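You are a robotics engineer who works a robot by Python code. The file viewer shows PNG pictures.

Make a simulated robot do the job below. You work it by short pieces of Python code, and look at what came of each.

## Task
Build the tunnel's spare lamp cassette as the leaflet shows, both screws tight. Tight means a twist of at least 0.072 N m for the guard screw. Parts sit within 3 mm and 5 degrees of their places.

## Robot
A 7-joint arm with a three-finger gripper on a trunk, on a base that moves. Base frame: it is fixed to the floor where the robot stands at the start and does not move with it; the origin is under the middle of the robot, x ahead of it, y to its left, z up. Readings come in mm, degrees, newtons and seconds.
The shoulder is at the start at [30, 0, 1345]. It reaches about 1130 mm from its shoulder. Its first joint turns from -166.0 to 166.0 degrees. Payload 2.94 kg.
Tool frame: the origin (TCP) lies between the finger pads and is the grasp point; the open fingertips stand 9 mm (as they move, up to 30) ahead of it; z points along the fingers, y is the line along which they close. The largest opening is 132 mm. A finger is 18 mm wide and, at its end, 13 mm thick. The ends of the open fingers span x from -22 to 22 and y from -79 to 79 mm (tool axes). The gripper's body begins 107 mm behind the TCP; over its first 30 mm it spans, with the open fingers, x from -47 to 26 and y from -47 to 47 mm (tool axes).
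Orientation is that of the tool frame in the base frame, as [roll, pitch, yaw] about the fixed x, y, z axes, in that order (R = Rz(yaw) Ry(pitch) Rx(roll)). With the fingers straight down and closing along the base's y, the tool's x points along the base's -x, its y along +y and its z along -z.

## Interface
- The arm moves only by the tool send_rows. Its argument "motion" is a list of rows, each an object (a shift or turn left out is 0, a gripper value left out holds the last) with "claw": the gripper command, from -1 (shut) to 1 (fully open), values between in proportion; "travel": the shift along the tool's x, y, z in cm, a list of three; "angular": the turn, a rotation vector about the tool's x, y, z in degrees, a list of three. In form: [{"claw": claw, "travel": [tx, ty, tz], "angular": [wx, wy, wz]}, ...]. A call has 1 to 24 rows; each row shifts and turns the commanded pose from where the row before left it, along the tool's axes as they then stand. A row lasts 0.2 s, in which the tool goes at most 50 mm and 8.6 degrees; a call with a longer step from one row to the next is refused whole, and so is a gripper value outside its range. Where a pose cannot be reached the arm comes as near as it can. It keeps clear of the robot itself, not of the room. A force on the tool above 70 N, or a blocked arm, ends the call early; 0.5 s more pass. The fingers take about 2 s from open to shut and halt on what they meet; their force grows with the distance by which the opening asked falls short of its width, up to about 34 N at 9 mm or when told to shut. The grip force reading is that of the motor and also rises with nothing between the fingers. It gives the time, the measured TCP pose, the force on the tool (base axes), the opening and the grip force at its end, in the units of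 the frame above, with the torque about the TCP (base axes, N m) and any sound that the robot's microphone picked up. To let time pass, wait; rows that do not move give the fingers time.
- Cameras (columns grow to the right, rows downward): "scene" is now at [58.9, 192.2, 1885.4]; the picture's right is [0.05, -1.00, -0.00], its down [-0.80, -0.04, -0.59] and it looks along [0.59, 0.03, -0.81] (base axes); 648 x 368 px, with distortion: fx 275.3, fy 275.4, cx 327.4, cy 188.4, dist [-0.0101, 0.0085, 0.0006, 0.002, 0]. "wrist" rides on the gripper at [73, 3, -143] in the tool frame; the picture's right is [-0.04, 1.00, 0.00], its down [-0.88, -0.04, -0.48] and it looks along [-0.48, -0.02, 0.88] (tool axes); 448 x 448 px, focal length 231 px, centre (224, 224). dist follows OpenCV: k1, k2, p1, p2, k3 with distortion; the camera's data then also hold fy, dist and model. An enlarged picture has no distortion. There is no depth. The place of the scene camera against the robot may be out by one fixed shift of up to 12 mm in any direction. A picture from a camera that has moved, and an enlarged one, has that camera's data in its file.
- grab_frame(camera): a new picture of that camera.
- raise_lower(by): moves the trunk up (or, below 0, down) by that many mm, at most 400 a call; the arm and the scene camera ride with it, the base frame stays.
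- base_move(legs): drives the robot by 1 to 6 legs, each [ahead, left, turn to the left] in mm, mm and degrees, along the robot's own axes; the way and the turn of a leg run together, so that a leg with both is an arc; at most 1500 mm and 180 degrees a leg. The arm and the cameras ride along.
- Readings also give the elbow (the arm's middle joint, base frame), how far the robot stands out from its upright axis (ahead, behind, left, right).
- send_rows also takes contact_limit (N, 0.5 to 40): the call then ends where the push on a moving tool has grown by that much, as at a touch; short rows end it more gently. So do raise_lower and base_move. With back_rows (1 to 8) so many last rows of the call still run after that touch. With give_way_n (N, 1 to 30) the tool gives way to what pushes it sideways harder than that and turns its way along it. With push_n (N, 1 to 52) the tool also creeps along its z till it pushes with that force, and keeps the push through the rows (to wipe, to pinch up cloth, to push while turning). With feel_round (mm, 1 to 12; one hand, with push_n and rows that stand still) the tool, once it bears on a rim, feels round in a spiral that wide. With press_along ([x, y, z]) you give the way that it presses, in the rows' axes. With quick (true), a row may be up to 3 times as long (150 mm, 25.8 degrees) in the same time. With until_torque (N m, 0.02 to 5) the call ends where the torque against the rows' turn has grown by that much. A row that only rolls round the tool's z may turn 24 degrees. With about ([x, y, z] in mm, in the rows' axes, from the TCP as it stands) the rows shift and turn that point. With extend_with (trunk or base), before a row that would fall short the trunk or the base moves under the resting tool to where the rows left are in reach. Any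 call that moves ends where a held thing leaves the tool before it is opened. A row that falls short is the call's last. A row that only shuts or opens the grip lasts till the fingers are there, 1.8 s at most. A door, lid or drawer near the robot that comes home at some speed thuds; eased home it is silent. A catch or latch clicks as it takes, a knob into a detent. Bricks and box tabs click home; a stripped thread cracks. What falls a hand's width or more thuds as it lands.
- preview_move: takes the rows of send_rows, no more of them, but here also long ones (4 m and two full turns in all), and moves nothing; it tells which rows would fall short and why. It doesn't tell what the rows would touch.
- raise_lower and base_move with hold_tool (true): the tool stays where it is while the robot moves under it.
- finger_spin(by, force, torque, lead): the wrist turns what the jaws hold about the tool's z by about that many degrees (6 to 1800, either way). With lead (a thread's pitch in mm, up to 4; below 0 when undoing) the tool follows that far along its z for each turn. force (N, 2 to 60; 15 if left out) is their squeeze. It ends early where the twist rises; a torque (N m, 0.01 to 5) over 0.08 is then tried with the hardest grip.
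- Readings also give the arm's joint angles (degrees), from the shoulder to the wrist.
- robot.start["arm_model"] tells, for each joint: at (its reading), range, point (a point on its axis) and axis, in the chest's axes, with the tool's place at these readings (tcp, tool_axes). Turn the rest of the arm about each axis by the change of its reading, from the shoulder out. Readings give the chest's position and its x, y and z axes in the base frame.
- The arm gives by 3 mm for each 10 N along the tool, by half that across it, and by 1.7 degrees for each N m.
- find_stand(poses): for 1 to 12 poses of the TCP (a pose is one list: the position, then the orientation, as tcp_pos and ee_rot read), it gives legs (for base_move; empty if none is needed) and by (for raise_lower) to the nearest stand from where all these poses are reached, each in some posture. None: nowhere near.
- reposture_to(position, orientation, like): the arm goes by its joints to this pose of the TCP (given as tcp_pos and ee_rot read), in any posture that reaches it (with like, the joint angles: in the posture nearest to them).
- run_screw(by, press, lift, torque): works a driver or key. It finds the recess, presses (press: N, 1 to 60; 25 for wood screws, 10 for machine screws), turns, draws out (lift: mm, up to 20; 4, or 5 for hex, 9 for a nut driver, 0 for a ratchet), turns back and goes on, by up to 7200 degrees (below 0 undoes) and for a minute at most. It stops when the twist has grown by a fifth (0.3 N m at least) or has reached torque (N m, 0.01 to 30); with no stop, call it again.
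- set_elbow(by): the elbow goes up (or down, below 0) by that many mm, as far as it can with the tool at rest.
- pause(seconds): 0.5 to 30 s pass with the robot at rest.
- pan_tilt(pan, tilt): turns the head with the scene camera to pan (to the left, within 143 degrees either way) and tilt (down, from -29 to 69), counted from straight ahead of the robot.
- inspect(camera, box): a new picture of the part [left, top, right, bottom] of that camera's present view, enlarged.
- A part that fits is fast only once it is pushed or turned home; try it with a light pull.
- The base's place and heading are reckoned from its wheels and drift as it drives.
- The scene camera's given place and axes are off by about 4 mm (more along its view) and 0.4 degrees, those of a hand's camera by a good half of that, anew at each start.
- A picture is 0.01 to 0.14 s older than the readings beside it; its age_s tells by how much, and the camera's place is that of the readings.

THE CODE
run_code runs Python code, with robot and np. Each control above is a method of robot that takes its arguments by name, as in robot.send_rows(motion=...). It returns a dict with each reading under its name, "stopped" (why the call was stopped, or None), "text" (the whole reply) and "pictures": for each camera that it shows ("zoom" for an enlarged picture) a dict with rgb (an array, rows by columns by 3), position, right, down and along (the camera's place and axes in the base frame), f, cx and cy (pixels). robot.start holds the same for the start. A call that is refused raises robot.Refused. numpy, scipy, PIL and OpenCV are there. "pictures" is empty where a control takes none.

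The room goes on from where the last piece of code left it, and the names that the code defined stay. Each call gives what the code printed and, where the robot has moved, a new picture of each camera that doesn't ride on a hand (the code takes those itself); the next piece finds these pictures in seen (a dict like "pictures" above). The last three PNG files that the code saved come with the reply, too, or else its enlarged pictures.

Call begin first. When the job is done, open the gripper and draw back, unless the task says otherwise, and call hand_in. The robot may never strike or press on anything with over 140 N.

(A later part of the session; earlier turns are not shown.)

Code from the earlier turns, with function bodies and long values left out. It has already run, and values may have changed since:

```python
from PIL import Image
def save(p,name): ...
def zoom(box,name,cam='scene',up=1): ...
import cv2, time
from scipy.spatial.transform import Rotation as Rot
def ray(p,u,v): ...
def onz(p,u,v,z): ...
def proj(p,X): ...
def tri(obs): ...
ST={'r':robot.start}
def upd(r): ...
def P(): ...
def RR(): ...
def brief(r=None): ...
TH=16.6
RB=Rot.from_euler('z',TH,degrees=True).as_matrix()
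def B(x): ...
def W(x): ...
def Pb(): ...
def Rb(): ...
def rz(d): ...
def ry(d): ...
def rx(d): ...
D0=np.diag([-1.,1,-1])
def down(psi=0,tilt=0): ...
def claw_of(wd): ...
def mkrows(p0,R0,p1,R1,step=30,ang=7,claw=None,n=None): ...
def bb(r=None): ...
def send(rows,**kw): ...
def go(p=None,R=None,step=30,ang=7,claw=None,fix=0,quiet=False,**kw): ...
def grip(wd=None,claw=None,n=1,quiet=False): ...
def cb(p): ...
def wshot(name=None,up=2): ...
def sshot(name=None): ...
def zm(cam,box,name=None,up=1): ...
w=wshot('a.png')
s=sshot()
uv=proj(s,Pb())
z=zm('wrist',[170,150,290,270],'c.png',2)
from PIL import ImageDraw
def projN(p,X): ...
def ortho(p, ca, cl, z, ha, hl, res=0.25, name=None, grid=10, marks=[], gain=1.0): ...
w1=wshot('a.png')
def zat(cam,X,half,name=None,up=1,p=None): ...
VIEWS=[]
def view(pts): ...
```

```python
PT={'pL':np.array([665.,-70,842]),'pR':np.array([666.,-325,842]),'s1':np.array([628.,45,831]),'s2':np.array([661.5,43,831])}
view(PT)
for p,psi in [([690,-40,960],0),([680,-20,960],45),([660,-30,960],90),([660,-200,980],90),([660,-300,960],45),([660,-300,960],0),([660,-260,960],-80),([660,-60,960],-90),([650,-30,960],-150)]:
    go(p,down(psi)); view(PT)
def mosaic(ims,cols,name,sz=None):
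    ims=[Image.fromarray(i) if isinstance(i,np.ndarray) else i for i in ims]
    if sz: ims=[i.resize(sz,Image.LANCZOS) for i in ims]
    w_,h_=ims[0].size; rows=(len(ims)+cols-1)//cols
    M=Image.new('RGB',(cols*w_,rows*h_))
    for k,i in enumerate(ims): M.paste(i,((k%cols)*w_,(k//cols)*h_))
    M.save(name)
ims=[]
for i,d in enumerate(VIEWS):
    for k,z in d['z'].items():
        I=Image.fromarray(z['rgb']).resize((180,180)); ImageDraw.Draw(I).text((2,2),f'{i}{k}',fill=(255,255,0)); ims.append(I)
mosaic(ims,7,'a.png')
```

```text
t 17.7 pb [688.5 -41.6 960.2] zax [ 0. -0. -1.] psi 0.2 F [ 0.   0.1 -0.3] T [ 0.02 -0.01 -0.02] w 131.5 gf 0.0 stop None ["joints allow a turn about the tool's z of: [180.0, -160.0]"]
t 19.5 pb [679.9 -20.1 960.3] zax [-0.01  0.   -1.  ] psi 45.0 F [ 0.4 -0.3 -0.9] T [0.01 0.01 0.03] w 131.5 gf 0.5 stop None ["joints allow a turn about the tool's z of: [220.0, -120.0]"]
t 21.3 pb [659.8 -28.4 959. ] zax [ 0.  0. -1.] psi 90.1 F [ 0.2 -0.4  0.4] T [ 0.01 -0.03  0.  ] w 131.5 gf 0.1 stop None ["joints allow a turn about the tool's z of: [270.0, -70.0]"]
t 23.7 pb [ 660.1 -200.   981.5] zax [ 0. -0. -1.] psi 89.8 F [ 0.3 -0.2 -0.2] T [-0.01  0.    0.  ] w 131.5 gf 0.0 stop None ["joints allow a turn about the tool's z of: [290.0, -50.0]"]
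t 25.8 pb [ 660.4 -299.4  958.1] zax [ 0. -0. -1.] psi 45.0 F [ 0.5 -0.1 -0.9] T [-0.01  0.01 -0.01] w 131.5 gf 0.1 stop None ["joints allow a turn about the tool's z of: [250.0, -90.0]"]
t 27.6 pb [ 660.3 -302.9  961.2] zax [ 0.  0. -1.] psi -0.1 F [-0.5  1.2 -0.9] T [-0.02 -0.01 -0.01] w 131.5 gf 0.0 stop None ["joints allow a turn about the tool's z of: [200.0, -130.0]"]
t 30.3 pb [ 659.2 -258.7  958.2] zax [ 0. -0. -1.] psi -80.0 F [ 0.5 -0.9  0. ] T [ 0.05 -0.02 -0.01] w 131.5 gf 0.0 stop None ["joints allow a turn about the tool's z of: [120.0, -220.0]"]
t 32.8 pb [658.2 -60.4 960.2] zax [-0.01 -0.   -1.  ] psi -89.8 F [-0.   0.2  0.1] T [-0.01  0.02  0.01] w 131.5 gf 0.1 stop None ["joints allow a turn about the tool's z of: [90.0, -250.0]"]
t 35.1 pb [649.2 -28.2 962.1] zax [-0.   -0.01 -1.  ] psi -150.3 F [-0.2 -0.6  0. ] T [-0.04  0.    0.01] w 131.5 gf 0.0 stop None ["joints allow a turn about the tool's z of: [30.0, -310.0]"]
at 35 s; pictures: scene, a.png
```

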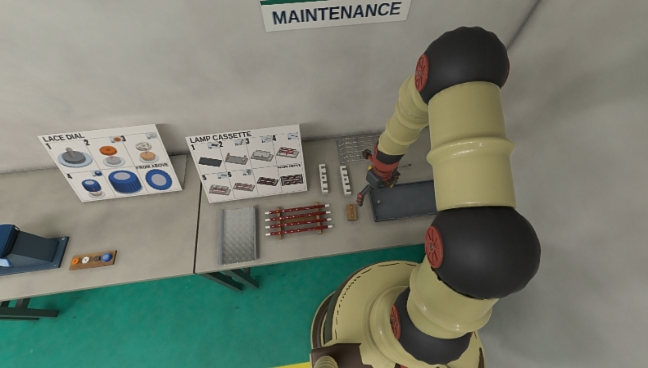

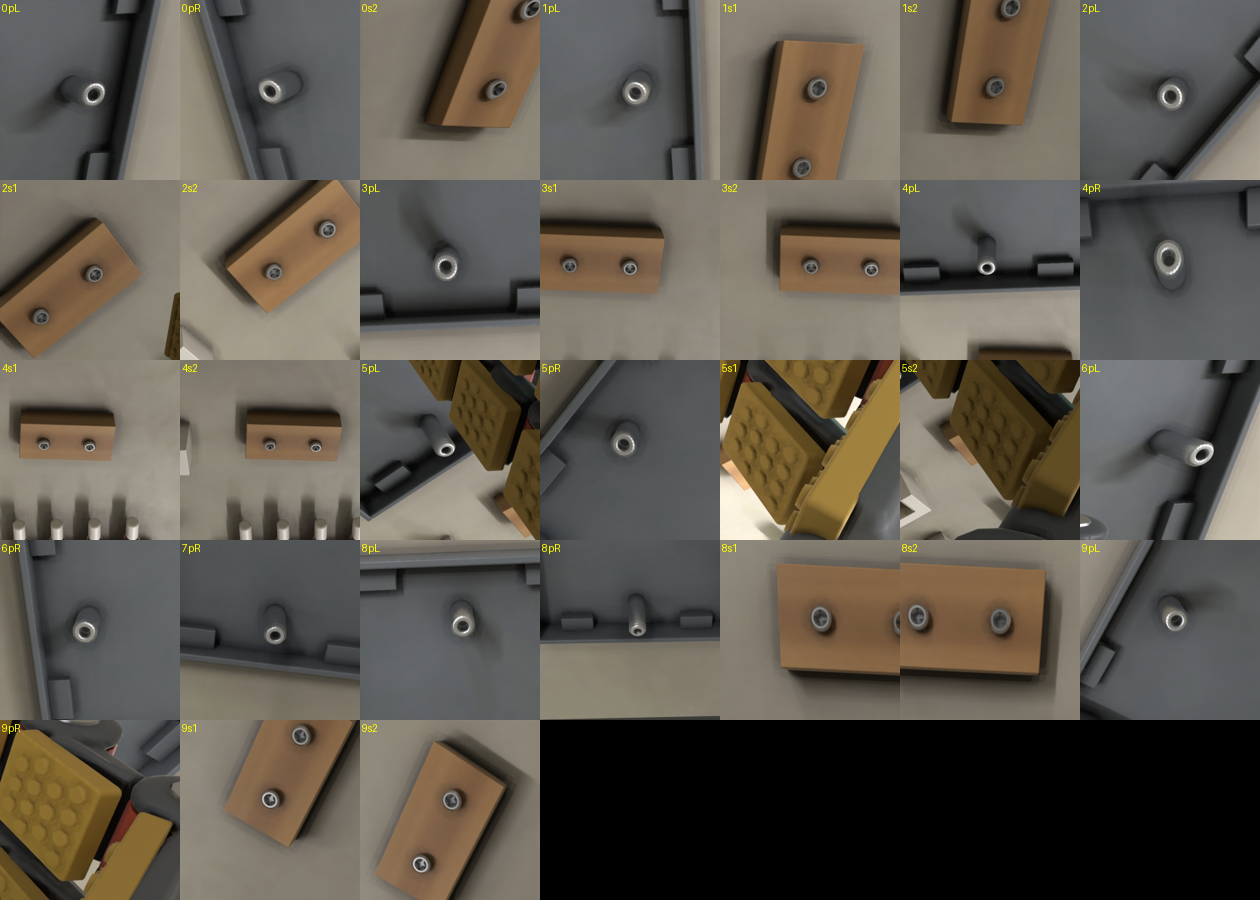

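```python
from scipy.optimize import least_squares
from scipy import ndimage as ndi
def ringfind(z,X,ri=2.0,ro=4.6,search=8,res=0.1,ret=False):
    h=search+ro+2
    im=ortho(z,X[0],X[1],X[2],h,h,res).astype(np.float32).mean(2)
    n=int((ro+1.0)/res); yy,xx=np.mgrid[-n:n+1,-n:n+1]*res; rr=np.hypot(xx,yy)
    T=np.where(rr<ri,-1.5,np.where(rr<ro,1.0,-0.5*(rr<ro+1))).astype(np.float32); T=cv2.GaussianBlur(T,(0,0),2)
    c=cv2.matchTemplate(im,T,cv2.TM_CCOEFF_NORMED); _,mx,_,(x,y)=cv2.minMaxLoc(c)
    Y=np.array([X[0]+h-(y+n+0.5)*res, X[1]+h-(x+n+0.5)*res, X[2]])
    return Y,mx
OBS=[]
for i,d in enumerate(VIEWS):
    for k,z in d['z'].items():
        if k[0]=='p' and (i,k)!=(9,'pR'):
            Y,mx=ringfind(z,PT[k]); OBS.append((i,k,z,proj(z,Y))); print(i,k,Y,round(mx,2))
def corr(p,x):
    # x: 3 shifts along camera axes, 3 turns (deg) about them
    M=np.array([p['right'],p['down'],p['along']]).T
    U,_,Vt=np.linalg.svd(M); M=U@Vt
    M2=M@Rot.from_rotvec(x[3:6],degrees=True).as_matrix()
    q=dict(p); q['position']=p['position']+M@x[:3]; q['right'],q['down'],q['along']=M2.T
    return q
def resid(x,usecal=True):
    pts={'pL':x[6:9],'pR':x[9:12]}; out=[]
    for i,k,z,uv in OBS:
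        q=corr(z,x[:6]); out+=list((proj(q,pts[k])-uv)*np.linalg.norm(pts[k]-q['position'])/q['f'])
    out+=list(x[:3]/2.5*0.2)+list(x[3:6]/0.25*0.2)
    return np.array(out)
x0=np.r_[np.zeros(6),PT['pL'],PT['pR']]
sol=least_squares(resid,x0); print(sol.x); print(resid(sol.x).round(2))
for d in VIEWS:
    w_=d['w']; print((d['R'].T@(w_['position']-d['p'])).round(2), (d['R'].T@w_['along']).round(4),(d['R'].T@w_['right']).round(4))
print(VIEWS[0]['z']['pL']['along'],VIEWS[0]['w']['along'])
```

```text
0 pL [666.85 -67.55 842.  ] 0.62
0 pR [ 666.35 -324.65  842.  ] 0.61
1 pL [666.25 -67.35 842.  ] 0.6
2 pL [666.55 -67.75 842.  ] 0.63
3 pL [666.35 -70.95 842.  ] 0.63
4 pL [666.35 -71.55 842.  ] 0.6
4 pR [ 666.05 -328.25  842.  ] 0.65
5 pL [666.25 -71.55 842.  ] 0.6
5 pR [ 665.75 -328.35  842.  ] 0.6
6 pL [666.75 -69.95 842.  ] 0.59
6 pR [ 666.65 -327.15  842.  ] 0.59
7 pR [ 668.85 -327.45  842.  ] 0.6
8 pL [670.95 -67.95 842.  ] 0.56
8 pR [ 670.75 -325.65  842.  ] 0.43
9 pL [669.95 -69.95 842.  ] 0.57
[  -0.85    0.21    2.37    0.15   -0.21   -0.08  668.3   -69.3   836.35  667.94 -328.86  836.87]
[-1.49  0.68 -0.48  0.86  0.49  0.86 -0.13 -0.87  0.14  0.78  0.2  -0.38  0.16 -0.66  0.8   0.18  0.36 -0.02  0.37  0.1   0.55 -0.18  0.82 -0.75
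 -0.83 -0.21 -0.88 -0.08  0.02 -0.41 -0.07  0.02  0.19  0.12 -0.17 -0.06]
[  74.6     4.47 -144.05] [-0.48 -0.02  0.88] [-0.04  1.   -0.  ]
[  73.62    3.81 -142.67] [-0.47 -0.02  0.88] [-0.04  1.    0.  ]
[  71.72    4.17 -144.44] [-0.48 -0.02  0.88] [-0.04  1.   -0.  ]
[  73.92    3.24 -143.31] [-0.48 -0.02  0.88] [-0.04  1.    0.  ]
[  72.05    2.51 -142.7 ] [-0.48 -0.02  0.88] [-0.04  1.   -0.  ]
[  73.22    4.61 -144.31] [-0.47 -0.02  0.88] [-0.04  1.    0.  ]
[  73.73    5.2  -143.59] [-0.48 -0.02  0.88] [-0.04  1.   -0.  ]
[  72.92    2.13 -145.25] [-0.47 -0.02  0.88] [-0.04  1.    0.  ]
[  73.61    4.54 -144.93] [-0.47 -0.02  0.88] [-0.04  1.    0.  ]
[  73.52    3.39 -143.08] [-0.47 -0.02  0.88] [-0.04  1.    0.  ]
[ 0.48 -0.02 -0.88] [ 0.48 -0.02 -0.88]
at 35 s; pictures: none, as the robot has not moved
```

```python
go([680,-60,960],down(0))
for i in range(5):
    w_=wshot(); z=zat('wrist',[668.3,-69.3,836.4],37,p=w_); Y,mx=ringfind(z,[668.3,-69.3,836.4])
    r=upd(robot.pause(seconds=0.5))
    print(w_['position'],z['position'],Y,Pb(),(Rb().T@(w_['position']-Pb())).round(2), r['ee_rot'], w_['age_s'])
for i in range(5):
    r=send([{},{}])
    w_=wshot(); z=zat('wrist',[668.3,-69.3,836.4],37,p=w_); Y,mx=ringfind(z,[668.3,-69.3,836.4])
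    print(w_['position'],z['position'],Y,Pb(),(Rb().T@(w_['position']-Pb())).round(2), r['ee_rot'], w_['age_s'])
```

```text
t 39.9 pb [681.8 -60.3 959.5] zax [-0.    0.01 -1.  ] psi 0.5 F [-0.7  0.2 -0.1] T [ 0.01 -0.03 -0.01] w 131.5 gf 0.0 stop None ["joints allow a turn about the tool's z of: [180.0, -160.0]"]
[ 607.83  -58.8  1103.1 ] [ 607.83  -58.8  1103.1 ] [666.95 -67.15 836.4 ] [681.53 -60.11 959.5 ] [  73.69    2.32 -143.59] [179.7, 0.0, -163.2] 0.067
[ 608.35  -59.16 1101.9 ] [ 608.35  -59.16 1101.9 ] [667.75 -68.45 836.4 ] [681.53 -60.11 959.5 ] [  73.18    1.95 -142.39] [179.7, 0.0, -163.2] 0.079
[ 608.38  -59.07 1101.8 ] [ 608.38  -59.07 1101.8 ] [667.75 -68.45 836.4 ] [681.53 -60.11 959.5 ] [  73.15    2.04 -142.29] [179.7, 0.0, -163.2] 0.091
[ 608.35  -59.16 1101.8 ] [ 608.35  -59.16 1101.8 ] [667.75 -68.55 836.4 ] [681.53 -60.11 959.5 ] [  73.18    1.95 -142.29] [179.7, 0.0, -163.2] 0.07
[ 608.35  -59.16 1101.8 ] [ 608.35  -59.16 1101.8 ] [667.75 -68.45 836.4 ] [681.53 -60.11 959.5 ] [  73.18    1.95 -142.29] [179.7, 0.0, -163.2] 0.082
[ 608.35  -59.16 1101.8 ] [ 608.35  -59.16 1101.8 ] [667.75 -68.45 836.4 ] [681.53 -60.11 959.5 ] [  73.18    1.95 -142.29] [179.7, 0.0, -163.2] 0.079
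[ 608.35  -59.16 1101.8 ] [ 608.35  -59.16 1101.8 ] [667.75 -68.45 836.4 ] [681.53 -60.11 959.5 ] [  73.18    1.95 -142.29] [179.7, 0.0, -163.2] 0.081
[ 608.35  -59.16 1101.8 ] [ 608.35  -59.16 1101.8 ] [667.75 -68.55 836.4 ] [681.53 -60.11 959.5 ] [  73.18    1.95 -142.29] [179.7, 0.0, -163.2] 0.083
[ 608.35  -59.16 1101.8 ] [ 608.35  -59.16 1101.8 ] [667.75 -68.55 836.4 ] [681.53 -60.11 959.5 ] [  73.18    1.95 -142.29] [179.7, 0.0, -163.2] 0.085
[ 608.48  -59.1  1101.8 ] [ 608.48  -59.1  1101.8 ] [667.85 -68.45 836.4 ] [681.53 -60.11 959.5 ] [  73.05    2.01 -142.29] [179.7, 0.0, -163.2] 0.087
at 45 s; pictures: scene, 105_zoom.png, 108_zoom.png, 111_zoom.png
```

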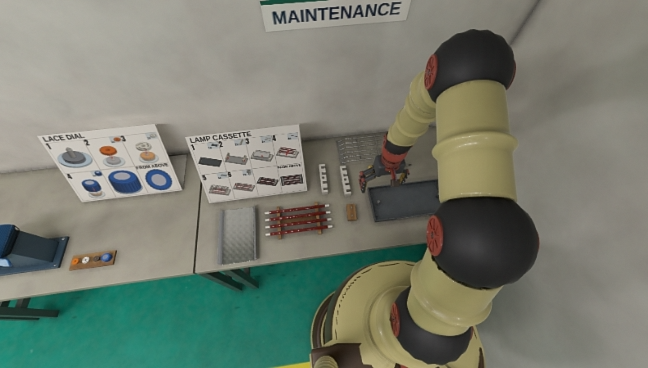

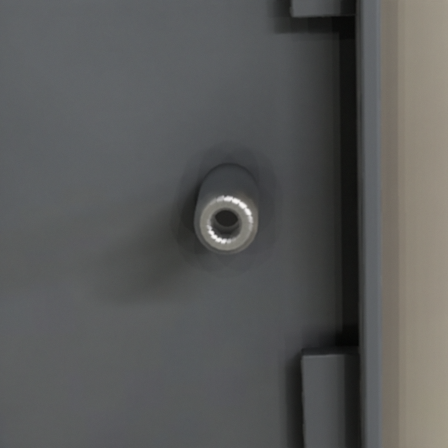

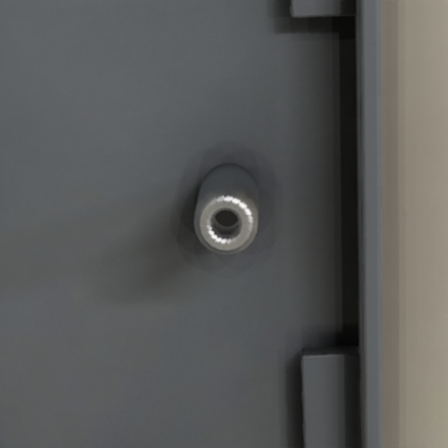

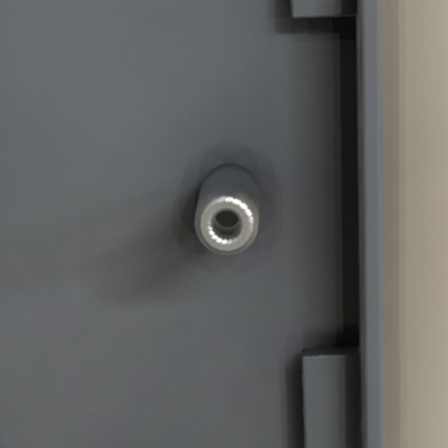

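```python
HE=sol.x[:6].copy()
EST={'p':Pb(),'R':Rb(),'v':0.25}
def est_reset(): EST.update(p=Pb(),R=Rb(),v=0.3)
def apply_rows(rows):
    for row in rows:
        t=np.array(row.get('travel',[0,0,0]),float)*10
        EST['p']=EST['p']+EST['R']@t; EST['R']=EST['R']@Rot.from_rotvec(row.get('angular',[0,0,0]),degrees=True).as_matrix()
        EST['v']+= 0.002*np.linalg.norm(t)+0.005*np.linalg.norm(row.get('angular',[0,0,0]))
def est_update():
    r=ST['r']
    if np.linalg.norm(r['force'])>5: return
    e=Pb()-EST['p']
    if np.linalg.norm(e)>4: print('est jump',e); est_reset(); return
    K=EST['v']/(EST['v']+0.35); EST['p']=EST['p']+K*e; EST['v']*=(1-K)
    EST['R']=EST['R']@Rot.from_rotvec(K*Rot.from_matrix(EST['R'].T@Rb()).as_rotvec()).as_matrix()
def send(rows,**kw):
    r=None; moved=any(np.any(np.abs(row.get('travel',[0]))>0) or np.any(np.abs(row.get('angular',[0]))>0) for row in rows)
    for i in range(0,len(rows),24):
        r=upd(robot.send_rows(motion=rows[i:i+24],**kw))
        if r['stopped'] or any(k in kw for k in ('push_n','give_way_n','about')):
            est_reset()
            if r['stopped']: return r
        else: apply_rows(rows[i:i+24])
    if moved: est_update()
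    return r
def go(p=None,R=None,step=30,ang=7,claw=None,quiet=False,settle=1,**kw):
    p=EST['p'].copy() if p is None else np.array(p,float); R=EST['R'].copy() if R is None else R
    r=send(mkrows(EST['p'],EST['R'],p,R,step,ang,claw)+[{} for i in range(settle)],**kw)
    if not quiet: bb(r); print('   est',EST['p'].round(2))
    return r
def rel(d,**kw): return go(EST['p']+np.array(d,float),None,**kw)
def bb(r=None):
    r=r or ST['r']
    R=RB.T@Rot.from_euler('xyz',r['ee_rot'],degrees=True).as_matrix()
    snd=[l for l in r['text'].split('\n') if not l.startswith(('t:','tcp_pos','ee_rot','force:','wrist_torque','gripper_width','grasp_force','joint angles','elbow','trunk travel','robot x','stands out','chest ','head pan','joints allow'))]
    print('t',r['t'],'pb',B(r['tcp_pos']).round(1),'zax',[round(float(v),3) for v in R[:,2]],'psi',round(np.degrees(np.arctan2(-R[0,1],R[1,1])),1),'F',B(r['force']).round(1),'T',B(r['wrist_torque']).round(2),'w',r['gripper_width'],'gf',r['grasp_force'],'stop',r['stopped'],snd)
# mean camera pose in the tool frame
ps=np.array([d['R'].T@(d['w']['position']-d['p']) for d in VIEWS]).mean(0)
Ms=Rot.from_matrix([d['R'].T@np.array([d['w']['right'],d['w']['down'],d['w']['along']]).T for d in VIEWS]).mean().as_matrix()
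print(ps,Ms.round(4))
CT0={'position':ps,'right':Ms[:,0],'down':Ms[:,1],'along':Ms[:,2]}
CT=corr(CT0,HE); print(CT)
def intool(p):
    q=dict(p); q.update({k:CT[k] for k in ('position','right','down','along')}); return q
def inest(p):
    q=dict(p); q['position']=EST['p']+EST['R']@CT['position']
    for k in ('right','down','along'): q[k]=EST['R']@CT[k]
    return q
def planeview(p,o,e1,e2,r1,r2,res=0.1,name=None,grid=5,gain=1.0,marks=[]):
    # image x along e1 (range r1), image y along e2 (range r2)
    o,e1,e2=[np.array(v,float) for v in (o,e1,e2)]
    U=np.arange(r1[0],r1[1],res)+res/2; V=np.arange(r2[0],r2[1],res)+res/2
    X=o+U[None,:,None]*e1+V[:,None,None]*e2
    uv=(projN(p,X)-0.5).astype(np.float32)
    im=cv2.remap(p['rgb'],uv[...,0],uv[...,1],cv2.INTER_CUBIC)
    I=Image.fromarray(np.clip(im*float(gain),0,255).astype(np.uint8)); d=ImageDraw.Draw(I,'RGBA')
    if grid:
        for u in np.arange(np.ceil(r1[0]/grid)*grid,r1[1],grid):
            x=(u-r1[0])/res; d.line([(x,0),(x,len(V))],fill=(0,255,255,60)); d.text((x+2,2),'%g'%u,fill=(255,0,0,255))
        for v in np.arange(np.ceil(r2[0]/grid)*grid,r2[1],grid):
            y=(v-r2[0])/res; d.line([(0,y),(len(U),y)],fill=(0,255,255,60)); d.text((2,y+1),'%g'%v,fill=(255,0,0,255))
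    for m in marks:
        x=(m[0]-r1[0])/res; y=(m[1]-r2[0])/res
        d.line([(x-6,y),(x+6,y)],fill=(255,0,0,255)); d.line([(x,y-6),(x,y+6)],fill=(255,0,0,255))
    if name: I.save(name)
    return I
z1=intool(zm('wrist',[290,160,420,290])); z2=intool(zm('wrist',[40,180,170,310]))
I1=planeview(z1,[0,65.75,0],[1,0,0],[0,0,1],(-35,35),(-50,25),0.14)
I2=planeview(z2,[0,-65.75,0],[1,0,0],[0,0,1],(-35,35),(-50,25),0.14)
mosaic([I1,I2],2,'a.png')
```

```text
[  73.29    3.81 -143.83] [[-0.04 -0.88 -0.48]
 [ 1.   -0.04 -0.02]
 [-0.   -0.48  0.88]]
{'position': array([  72.02,    2.9 , -141.85]), 'right': array([-0.04,  1.  ,  0.  ]), 'down': array([-0.88, -0.04, -0.47]), 'along': array([-0.47, -0.02,  0.88])}
at 45 s; pictures: a.png
```

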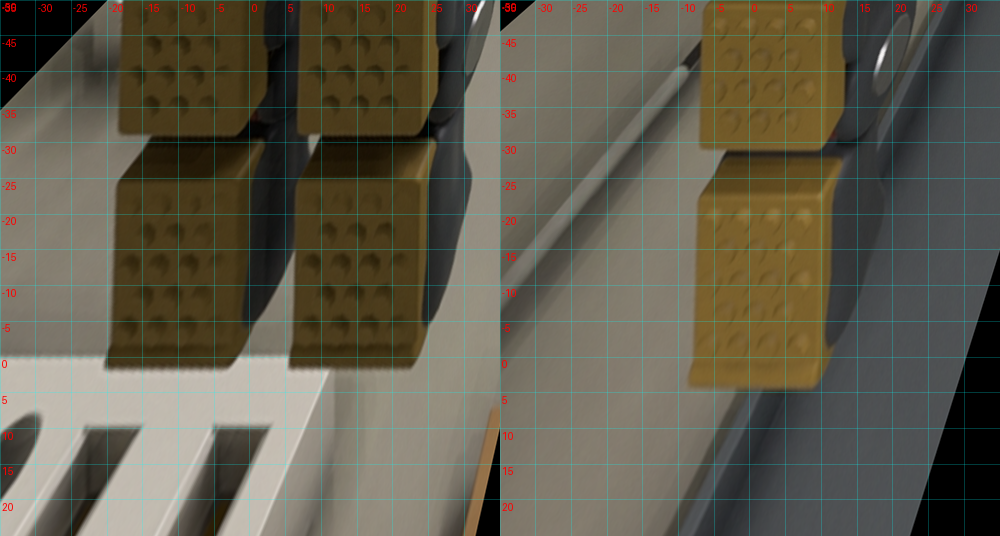

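```python
def wz(X,half,name=None,up=1):
    # calibrated enlarged wrist view about X
    p=inest(wshot()); uv=proj(p,X)
    u=float(np.clip(uv[0],half,448-half)); v=float(np.clip(uv[1],half,448-half))
    z=zm('wrist',[u-half,v-half,u+half,v+half],name,up)
    q=inest(z); q2=corr(z,HE)
    q['position']=0.7*q['position']+0.3*q2['position']
    return q
go([850,95,960],down(0)); 
hA=wz([810,95,835],80,'a.png',2)
ortho(hA,815,95,836,80,85,0.17,'b.png')
go([810,60,960],down(90))
hB=wz([810,95,835],80)
ortho(hB,815,95,836,80,85,0.17,'c.png')
```

```text
t 47.7 pb [851.1  94.2 960.1] zax [0.002, 0.0, -1.0] psi 0.2 F [ 0.6  0.  -0.4] T [ 0.01 -0.    0.02] w 131.5 gf 0.0 stop None []
   est [850.72  94.45 960.07]
t 50.8 pb [810.3  60.2 959.8] zax [-0.002, 0.002, -1.0] psi 90.0 F [ 0.7 -0.2 -0.1] T [-0.02  0.01  0.  ] w 131.5 gf 0.0 stop None []
   est [810.19  60.16 959.86]
at 51 s; pictures: scene, a.png, b.png, c.png
```

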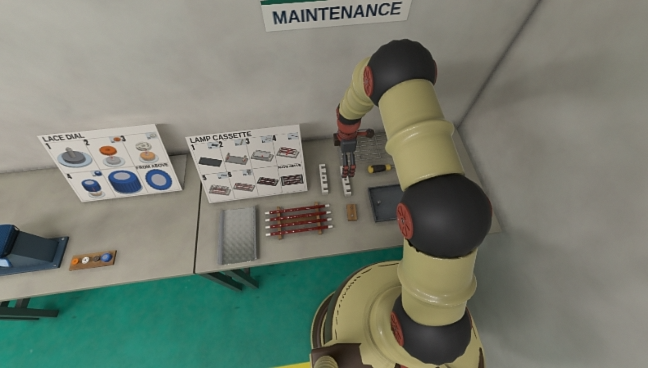

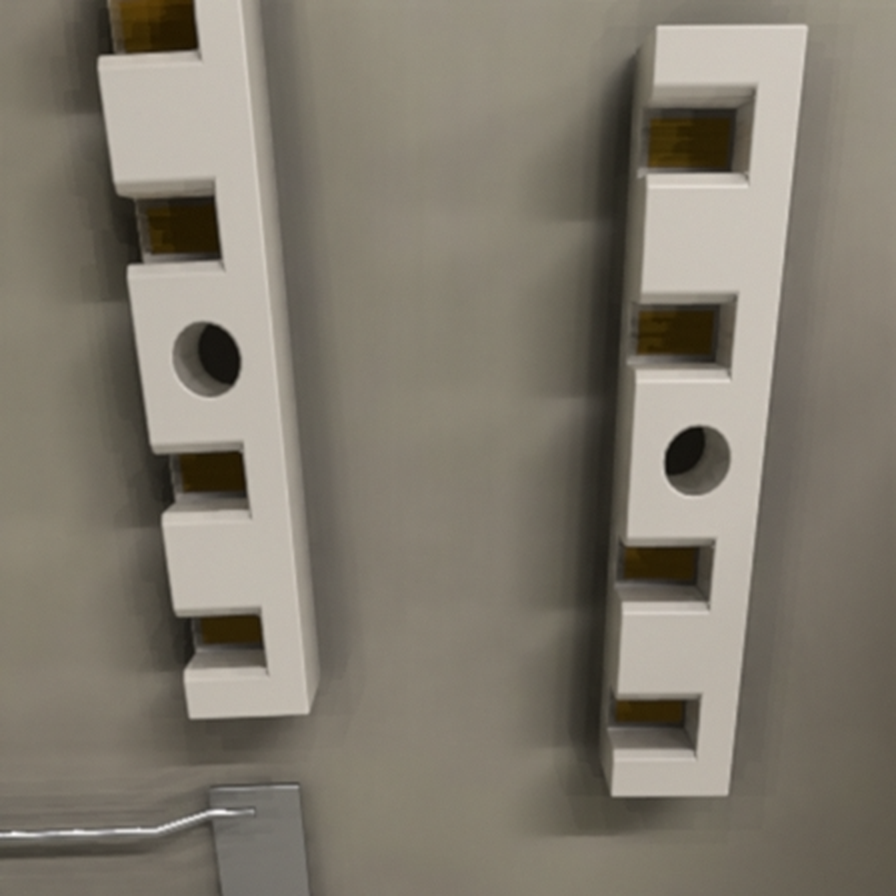

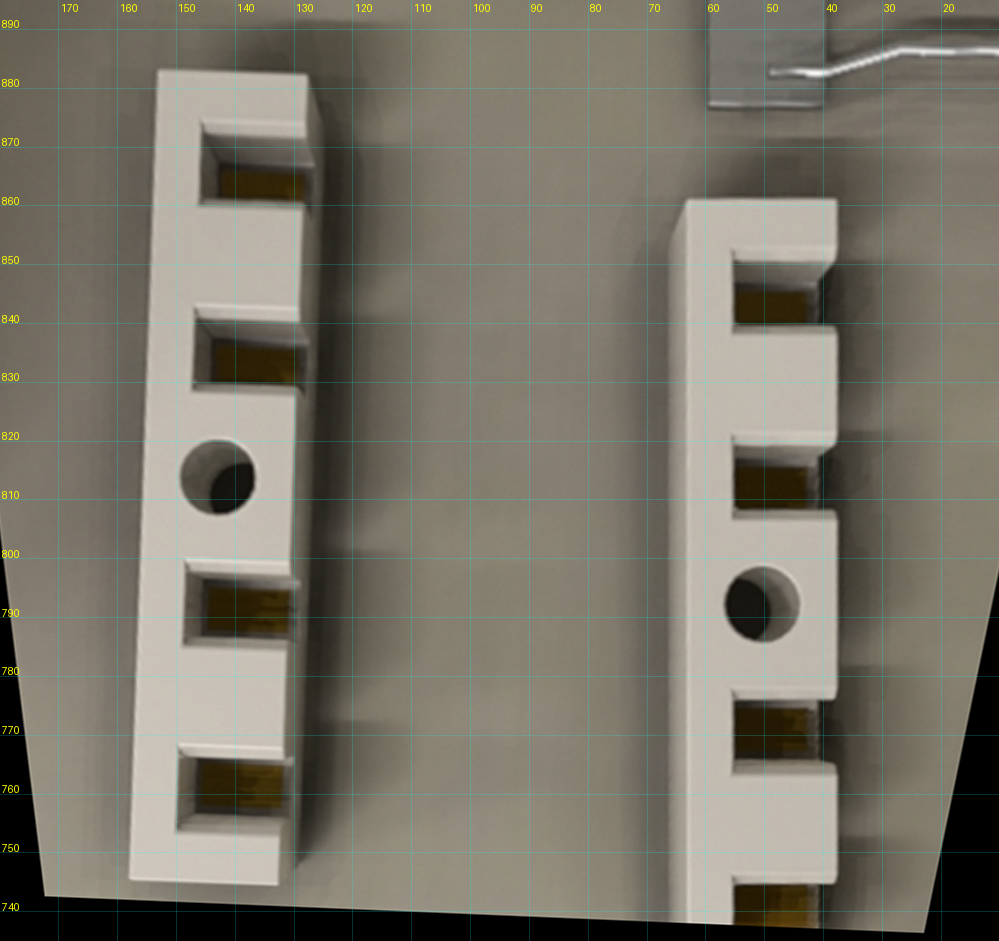

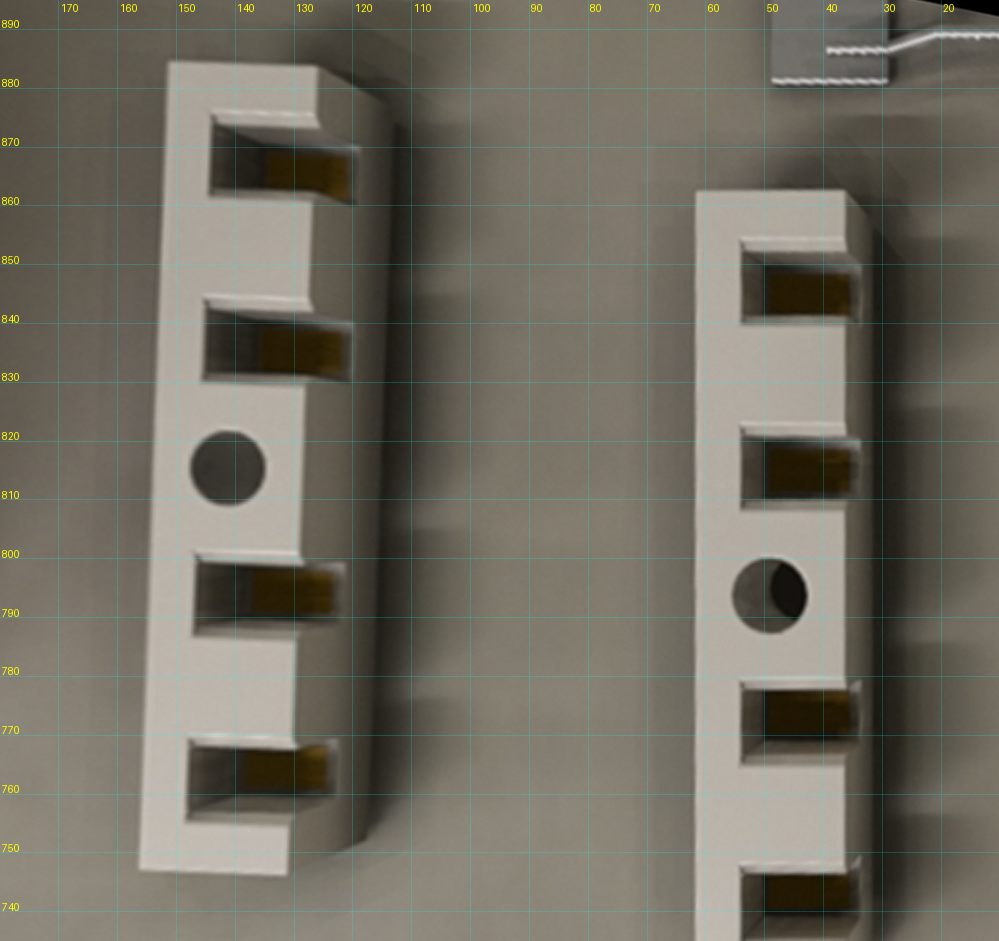

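```python
go([680,-60,930],down(0))
def raw(rows): return upd(robot.send_rows(motion=rows))
X0=np.array([668.3,-69.3,836.4]); p0=EST['p'].copy(); R0=EST['R'].copy()
wref=inest(wshot()); uv0=proj(wref,X0); box=[uv0[0]-37,uv0[1]-37,uv0[0]+37,uv0[1]+37]
def meas():
    z=zm('wrist',box); q=dict(z); q.update({k:wref[k] for k in ('position','right','down','along')})
    Y,_=ringfind(q,X0,res=0.05,search=5); Y2,_=ringfind(corr(z,HE),X0,res=0.05,search=5)
    print('true shift',-(Y-X0)[:2].round(2),'reading',(Pb()-p0).round(2),Rot.from_matrix(Rb()@R0.T).as_rotvec(degrees=True).round(2),'by cam pose',(Y2-X0)[:2].round(2))
meas()
for d in [(2,0,0),(-2,0,0),(0,2,0),(0,-2,0),(0,0,-2),(0,0,1)]:
    raw([{'travel':list(d)},{'travel':[-v for v in d]},{},{}]); meas()
for i in range(4):
    raw([{'travel':[0.03,0,0]},{},{}]); meas()
for i in range(4):
    raw([{'travel':[-0.03,0.03,0]},{},{}]); meas()
raw([{'travel':[0,-0.12,0]},{},{}]); meas()
```

```text
t 54.4 pb [679.6 -59.6 930.6] zax [0.005, -0.003, -1.0] psi -0.1 F [0.1 0.3 0.1] T [0.02 0.02 0.01] w 131.5 gf 0.1 stop None []
   est [679.69 -59.73 930.45]
true shift [-0.43 -0.53] reading [-0.1   0.09  0.15] [-0.05 -0.07 -0.03] by cam pose [-0.32  0.03]
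true shift [-0.88 -0.23] reading [-0.45 -0.01 -0.15] [-0.05 -0.07 -0.03] by cam pose [-0.17 -0.38]
true shift [0.62 0.47] reading [ 0.98  0.92 -0.95] [-0.15 -0.07  0.07] by cam pose [-2.42  0.23]
true shift [-0.02 -0.28] reading [ 0.55  0.52 -0.95] [-0.15 -0.07 -0.13] by cam pose [-2.07  0.73]
true shift [-1.08  0.92] reading [-2.74  0.35 -0.75] [0.05 0.03 0.08] by cam pose [-1.02 -0.62]
true shift [-1.23 -0.48] reading [-2.02 -2.15  1.25] [0.05 0.03 0.08] by cam pose [-1.02 -0.22]
true shift [-0.88  0.12] reading [-1.4  -0.77  0.35] [0.05 0.03 0.08] by cam pose [-0.12 -1.52]
true shift [-0.98  0.12] reading [-1.62 -0.81  0.55] [0.05 0.03 0.08] by cam pose [-0.27 -1.52]
true shift [-1.12 -0.33] reading [-2.05 -0.48 -1.15] [0.05 0.03 0.08] by cam pose [-1.23 -0.27]
true shift [-1.02 -0.42] reading [-1.99 -0.29 -0.65] [0.05 0.03 0.08] by cam pose [-1.02 -0.02]
true shift [-1.08 -0.42] reading [-1.99 -0.29 -0.75] [0.05 0.03 0.08] by cam pose [-1.02 -0.02]
true shift [-1.02 -0.42] reading [-1.99 -0.29 -0.75] [0.05 0.03 0.08] by cam pose [-1.02 -0.02]
true shift [-0.73  0.88] reading [-1.32  0.56 -0.05] [0.05 0.03 0.08] by cam pose [-0.77 -1.12]
true shift [-0.77  1.12] reading [-0.89 -0.09  0.75] [0.05 0.03 0.08] by cam pose [0.08 0.53]
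true shift [-0.77  1.08] reading [-1.01 -0.16  0.85] [0.05 0.03 0.08] by cam pose [0.12 0.58]
true shift [0.23 0.12] reading [-0.48 -0.84  0.15] [0.05 0.03 0.08] by cam pose [-0.77 -0.92]
at 68 s; pictures: scene, 150_zoom.png, 152_zoom.png, 154_zoom.png
```

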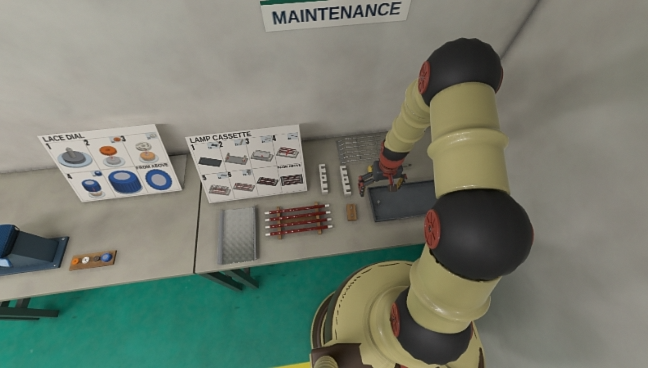

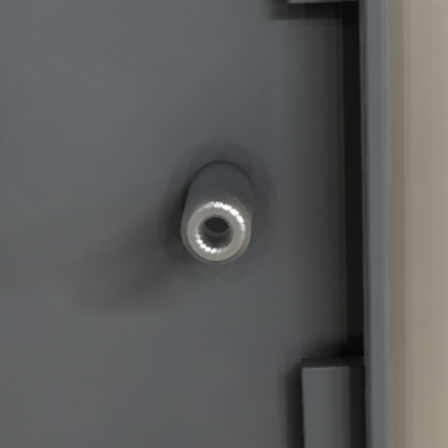

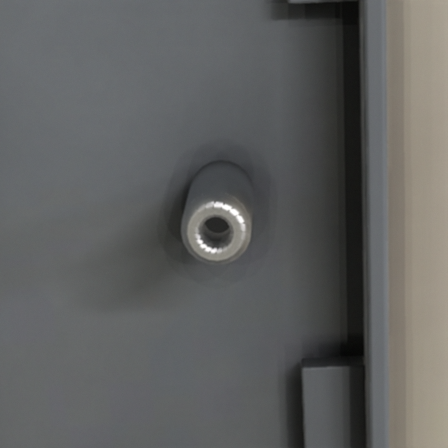

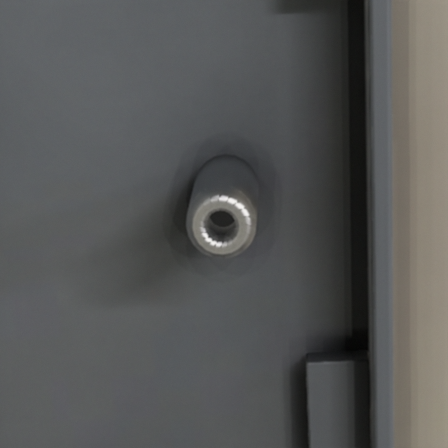

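```python
go([690,100,990],down(0)); go([680,270,990],down(0))
lA=wz([640,270,835],150)
ortho(lA,640,270,835,85,160,0.3,'a.png')
go([690,160,950],down(0))
lB=wz([640,160,835],110)
ortho(lB,640,160,835,75,60,0.15,'b.png')
go([640,200,950],down(-90))
lC=wz([640,160,835],110)
ortho(lC,640,160,835,75,60,0.15,'c.png')
```

```text
t 69.4 pb [690.3 100.2 988.7] zax [-0.002, 0.0, -1.0] psi -0.1 F [ 1.4  0.1 -0.3] T [-0.04 -0.01  0.02] w 131.5 gf 0.0 stop None []
   est [690.18 100.11 989.18]
t 71.2 pb [680.5 269.8 991.2] zax [-0.002, 0.0, -1.0] psi -0.1 F [-0.  -0.1 -0.4] T [ 0.02 -0.01  0.02] w 131.5 gf 0.0 stop None []
   est [680.28 269.91 990.74]
t 73.1 pb [690.9 159.8 949.3] zax [-0.002, 0.0, -1.0] psi -0.1 F [0.  0.  0.1] T [0.03 0.01 0.  ] w 131.5 gf 0.0 stop None []
   est [690.53 159.87 949.61]
t 76.1 pb [640.  200.  950.1] zax [0.002, 0.003, -1.0] psi -90.2 F [ 0.5 -0.  -0.1] T [ 0.01 -0.    0.02] w 131.5 gf 0.2 stop None []
   est [640.01 199.99 950.07]
at 76 s; pictures: scene, a.png, b.png, c.png
```

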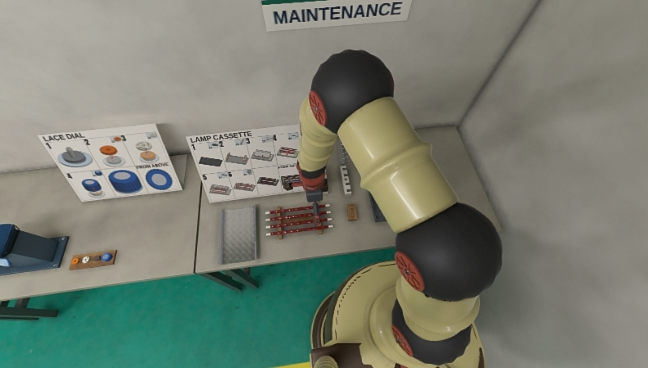

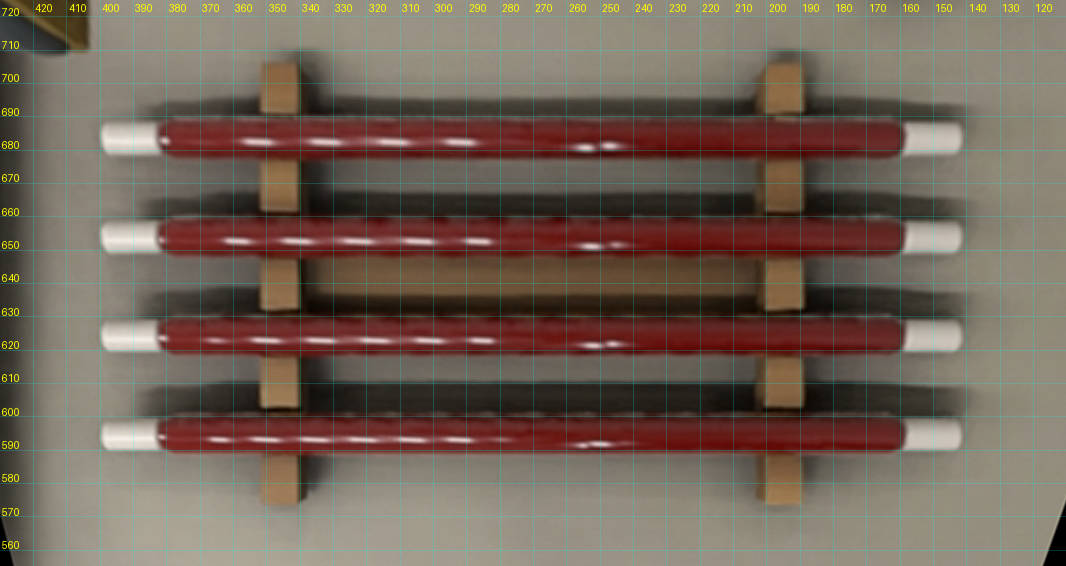

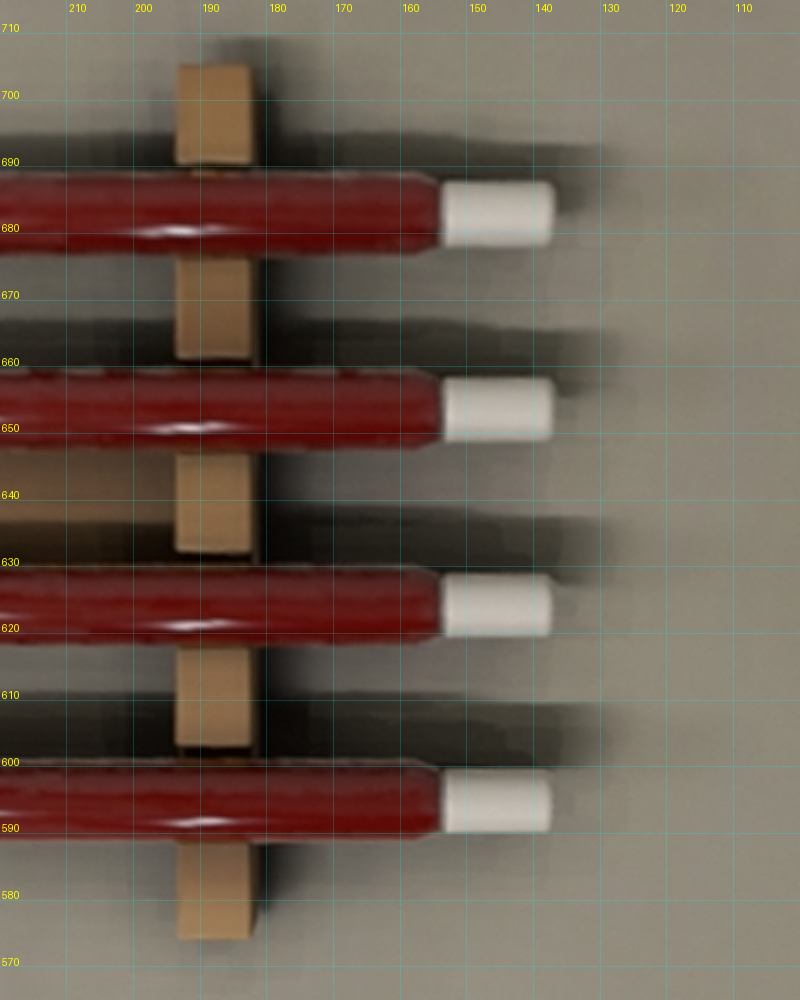

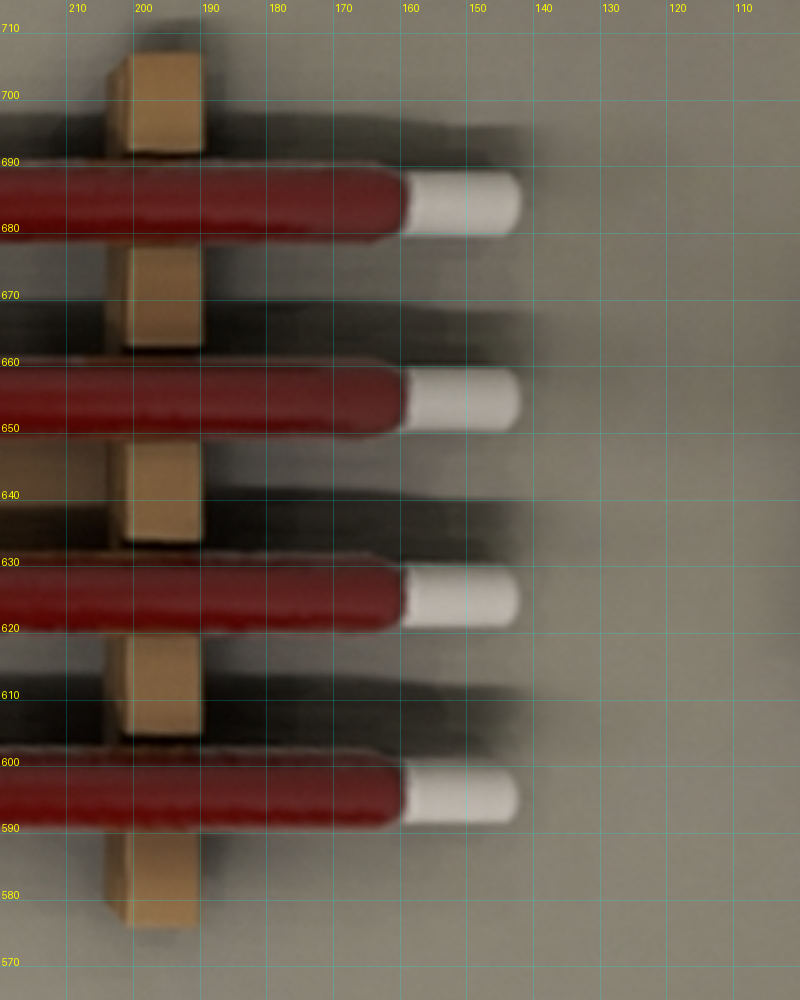

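```python
go([620,300,1000],down(0)); go([640,510,1000],down(0))
rA=wz([610,510,815],180)
ortho(rA,610,510,812,140,110,0.28,'a.png')
go([600,470,980],down(90))
rB=wz([610,510,815],180)
ortho(rB,610,510,812,140,110,0.28,'b.png')
s=sshot(); 
zs=zat('scene',[610,510,815],40,'c.png',1.5,p=s)
```

```text
t 79.3 pb [619.3 298.9 999.6] zax [-0.002, -0.002, -1.0] psi 0.5 F [-1.1  0.9 -0.9] T [-0.02 -0.    0.04] w 131.5 gf 0.1 stop None []
   est [619.5  299.22 999.71]
t 81.6 pb [639.5 508.7 998.6] zax [0.0, 0.0, -1.0] psi -0.2 F [-0.5  0.6  0.2] T [-0.01  0.01  0.  ] w 131.5 gf 0.1 stop None []
   est [639.66 509.15 999.08]
t 84.6 pb [599.6 470.8 980.3] zax [0.002, -0.003, -1.0] psi 90.3 F [ 0.3 -0.7 -0.1] T [-0.04  0.    0.  ] w 131.5 gf 0.1 stop None []
   est [599.72 470.57 980.21]
at 85 s; pictures: scene, a.png, b.png, c.png
```

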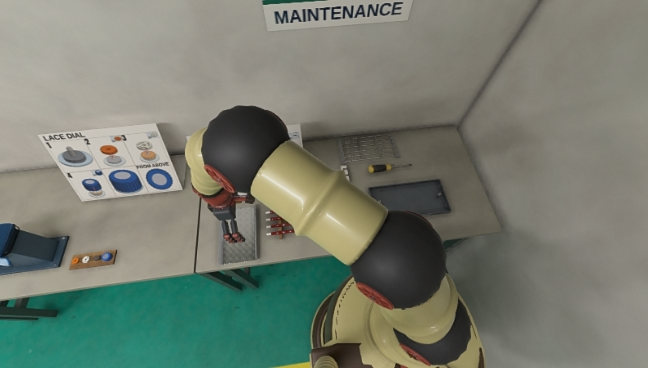

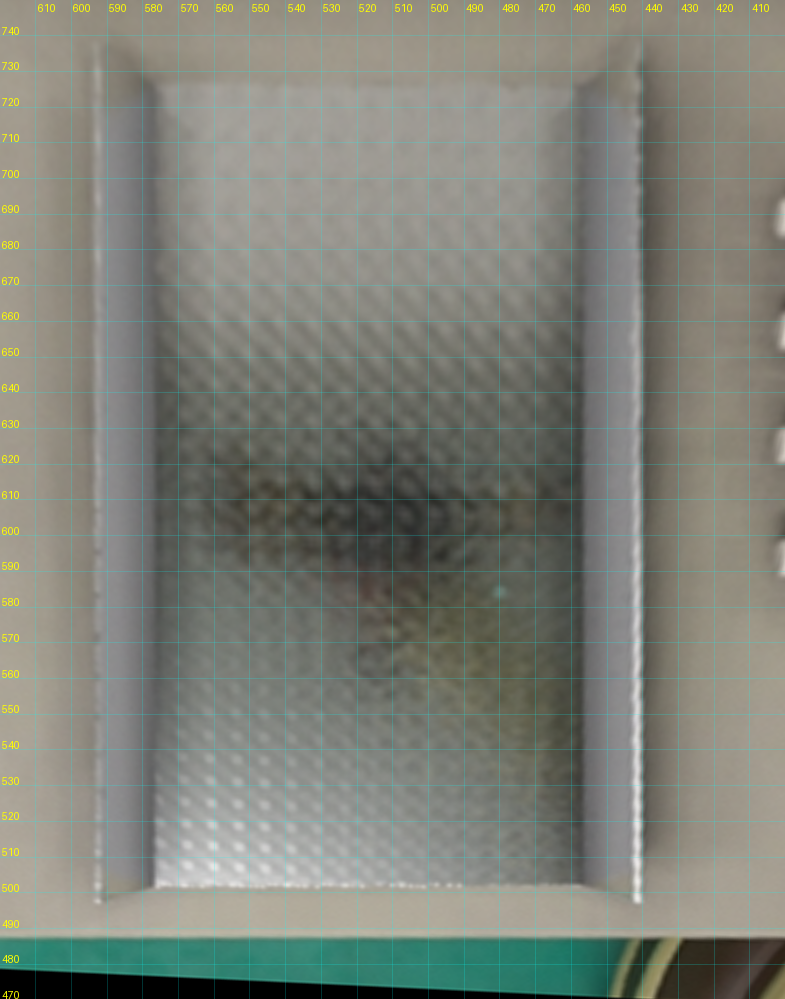

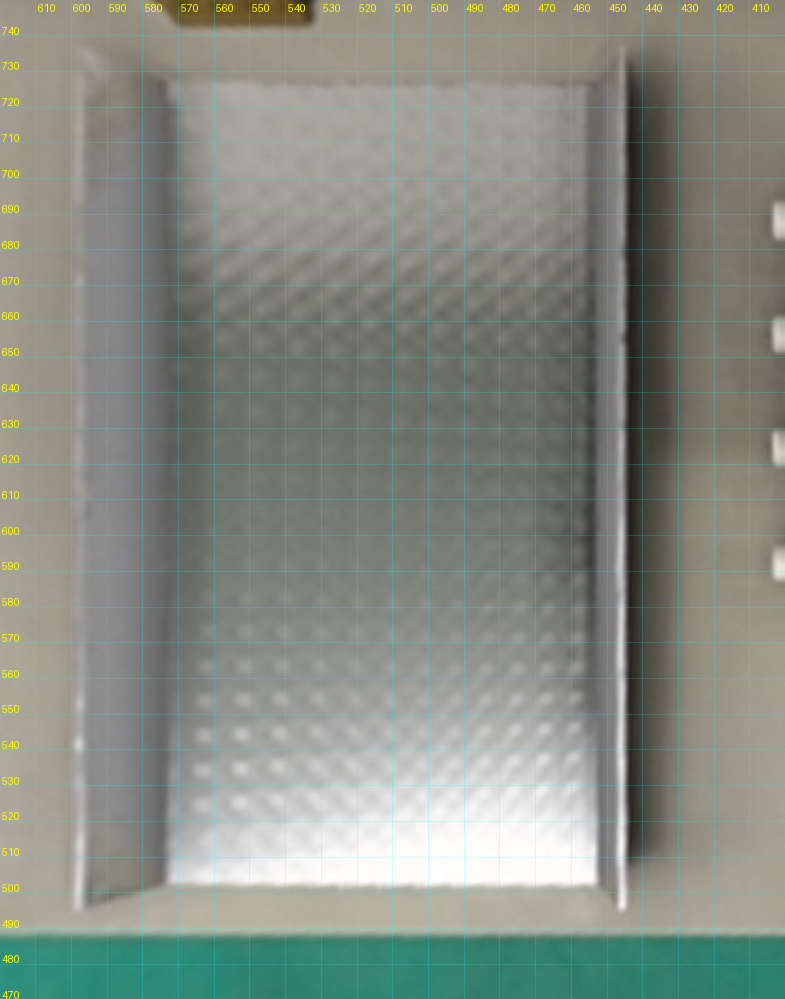

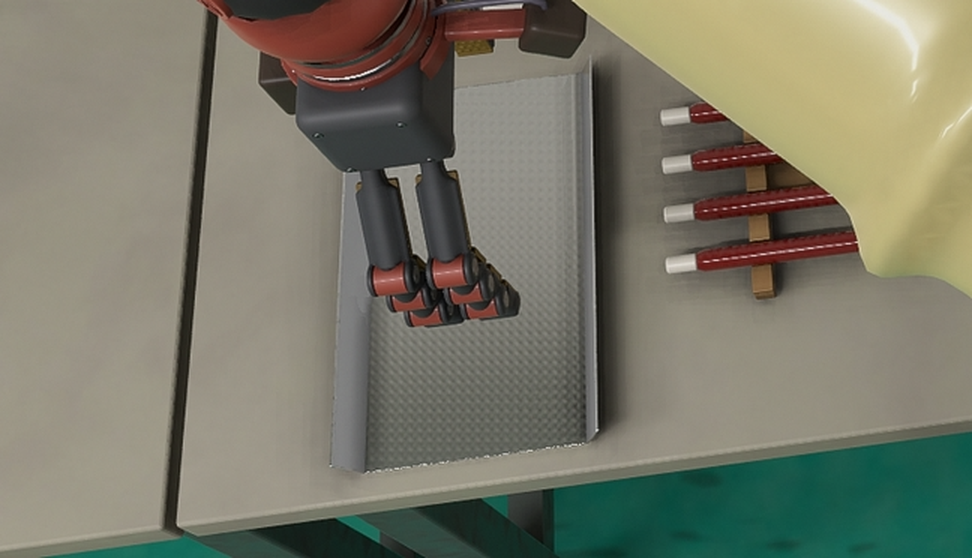

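```python
go([660,200,1020],down(0)); go([930,-85,990],down(0))
gA=wz([920,-100,810],170)
ortho(gA,925,-110,805,110,190,0.33,'a.png')
go([930,30,930],down(0))
gB=wz([950,45,805],80)
ortho(gB,950,30,805,80,50,0.16,'b.png')
go([930,10,930],down(-90))
gC=wz([950,45,805],130)
ortho(gC,950,30,805,80,50,0.16,'c.png')
```

```text
t 87.8 pb [ 659.5  199.1 1017.9] zax [-0.005, 0.007, -1.0] psi -0.2 F [-0.5  0.2  0.9] T [-0.03 -0.    0.01] w 131.5 gf 0.1 stop None []
   est [ 659.58  199.29 1018.36]
t 91.8 pb [928.5 -86.1 992.2] zax [-0.002, 0.0, -1.0] psi -0.1 F [-0.5 -0.5 -0.1] T [ 0.03 -0.01  0.03] w 131.5 gf 0.1 stop None []
   est [928.86 -85.86 991.65]
t 93.5 pb [928.1  30.5 931.9] zax [0.007, 0.002, -1.0] psi -0.1 F [0.2 0.1 0.6] T [0.02 0.03 0.02] w 131.5 gf 0.1 stop None []
   est [928.86  30.31 931.14]
t 96.9 pb [932.3  10.9 929.3] zax [-0.0, -0.007, -1.0] psi -90.2 F [-0.   0.3  0.2] T [ 0.01 -0.03  0.05] w 131.5 gf 0.2 stop None []
   est [931.52  10.61 929.53]
at 97 s; pictures: scene, a.png, b.png, c.png
```

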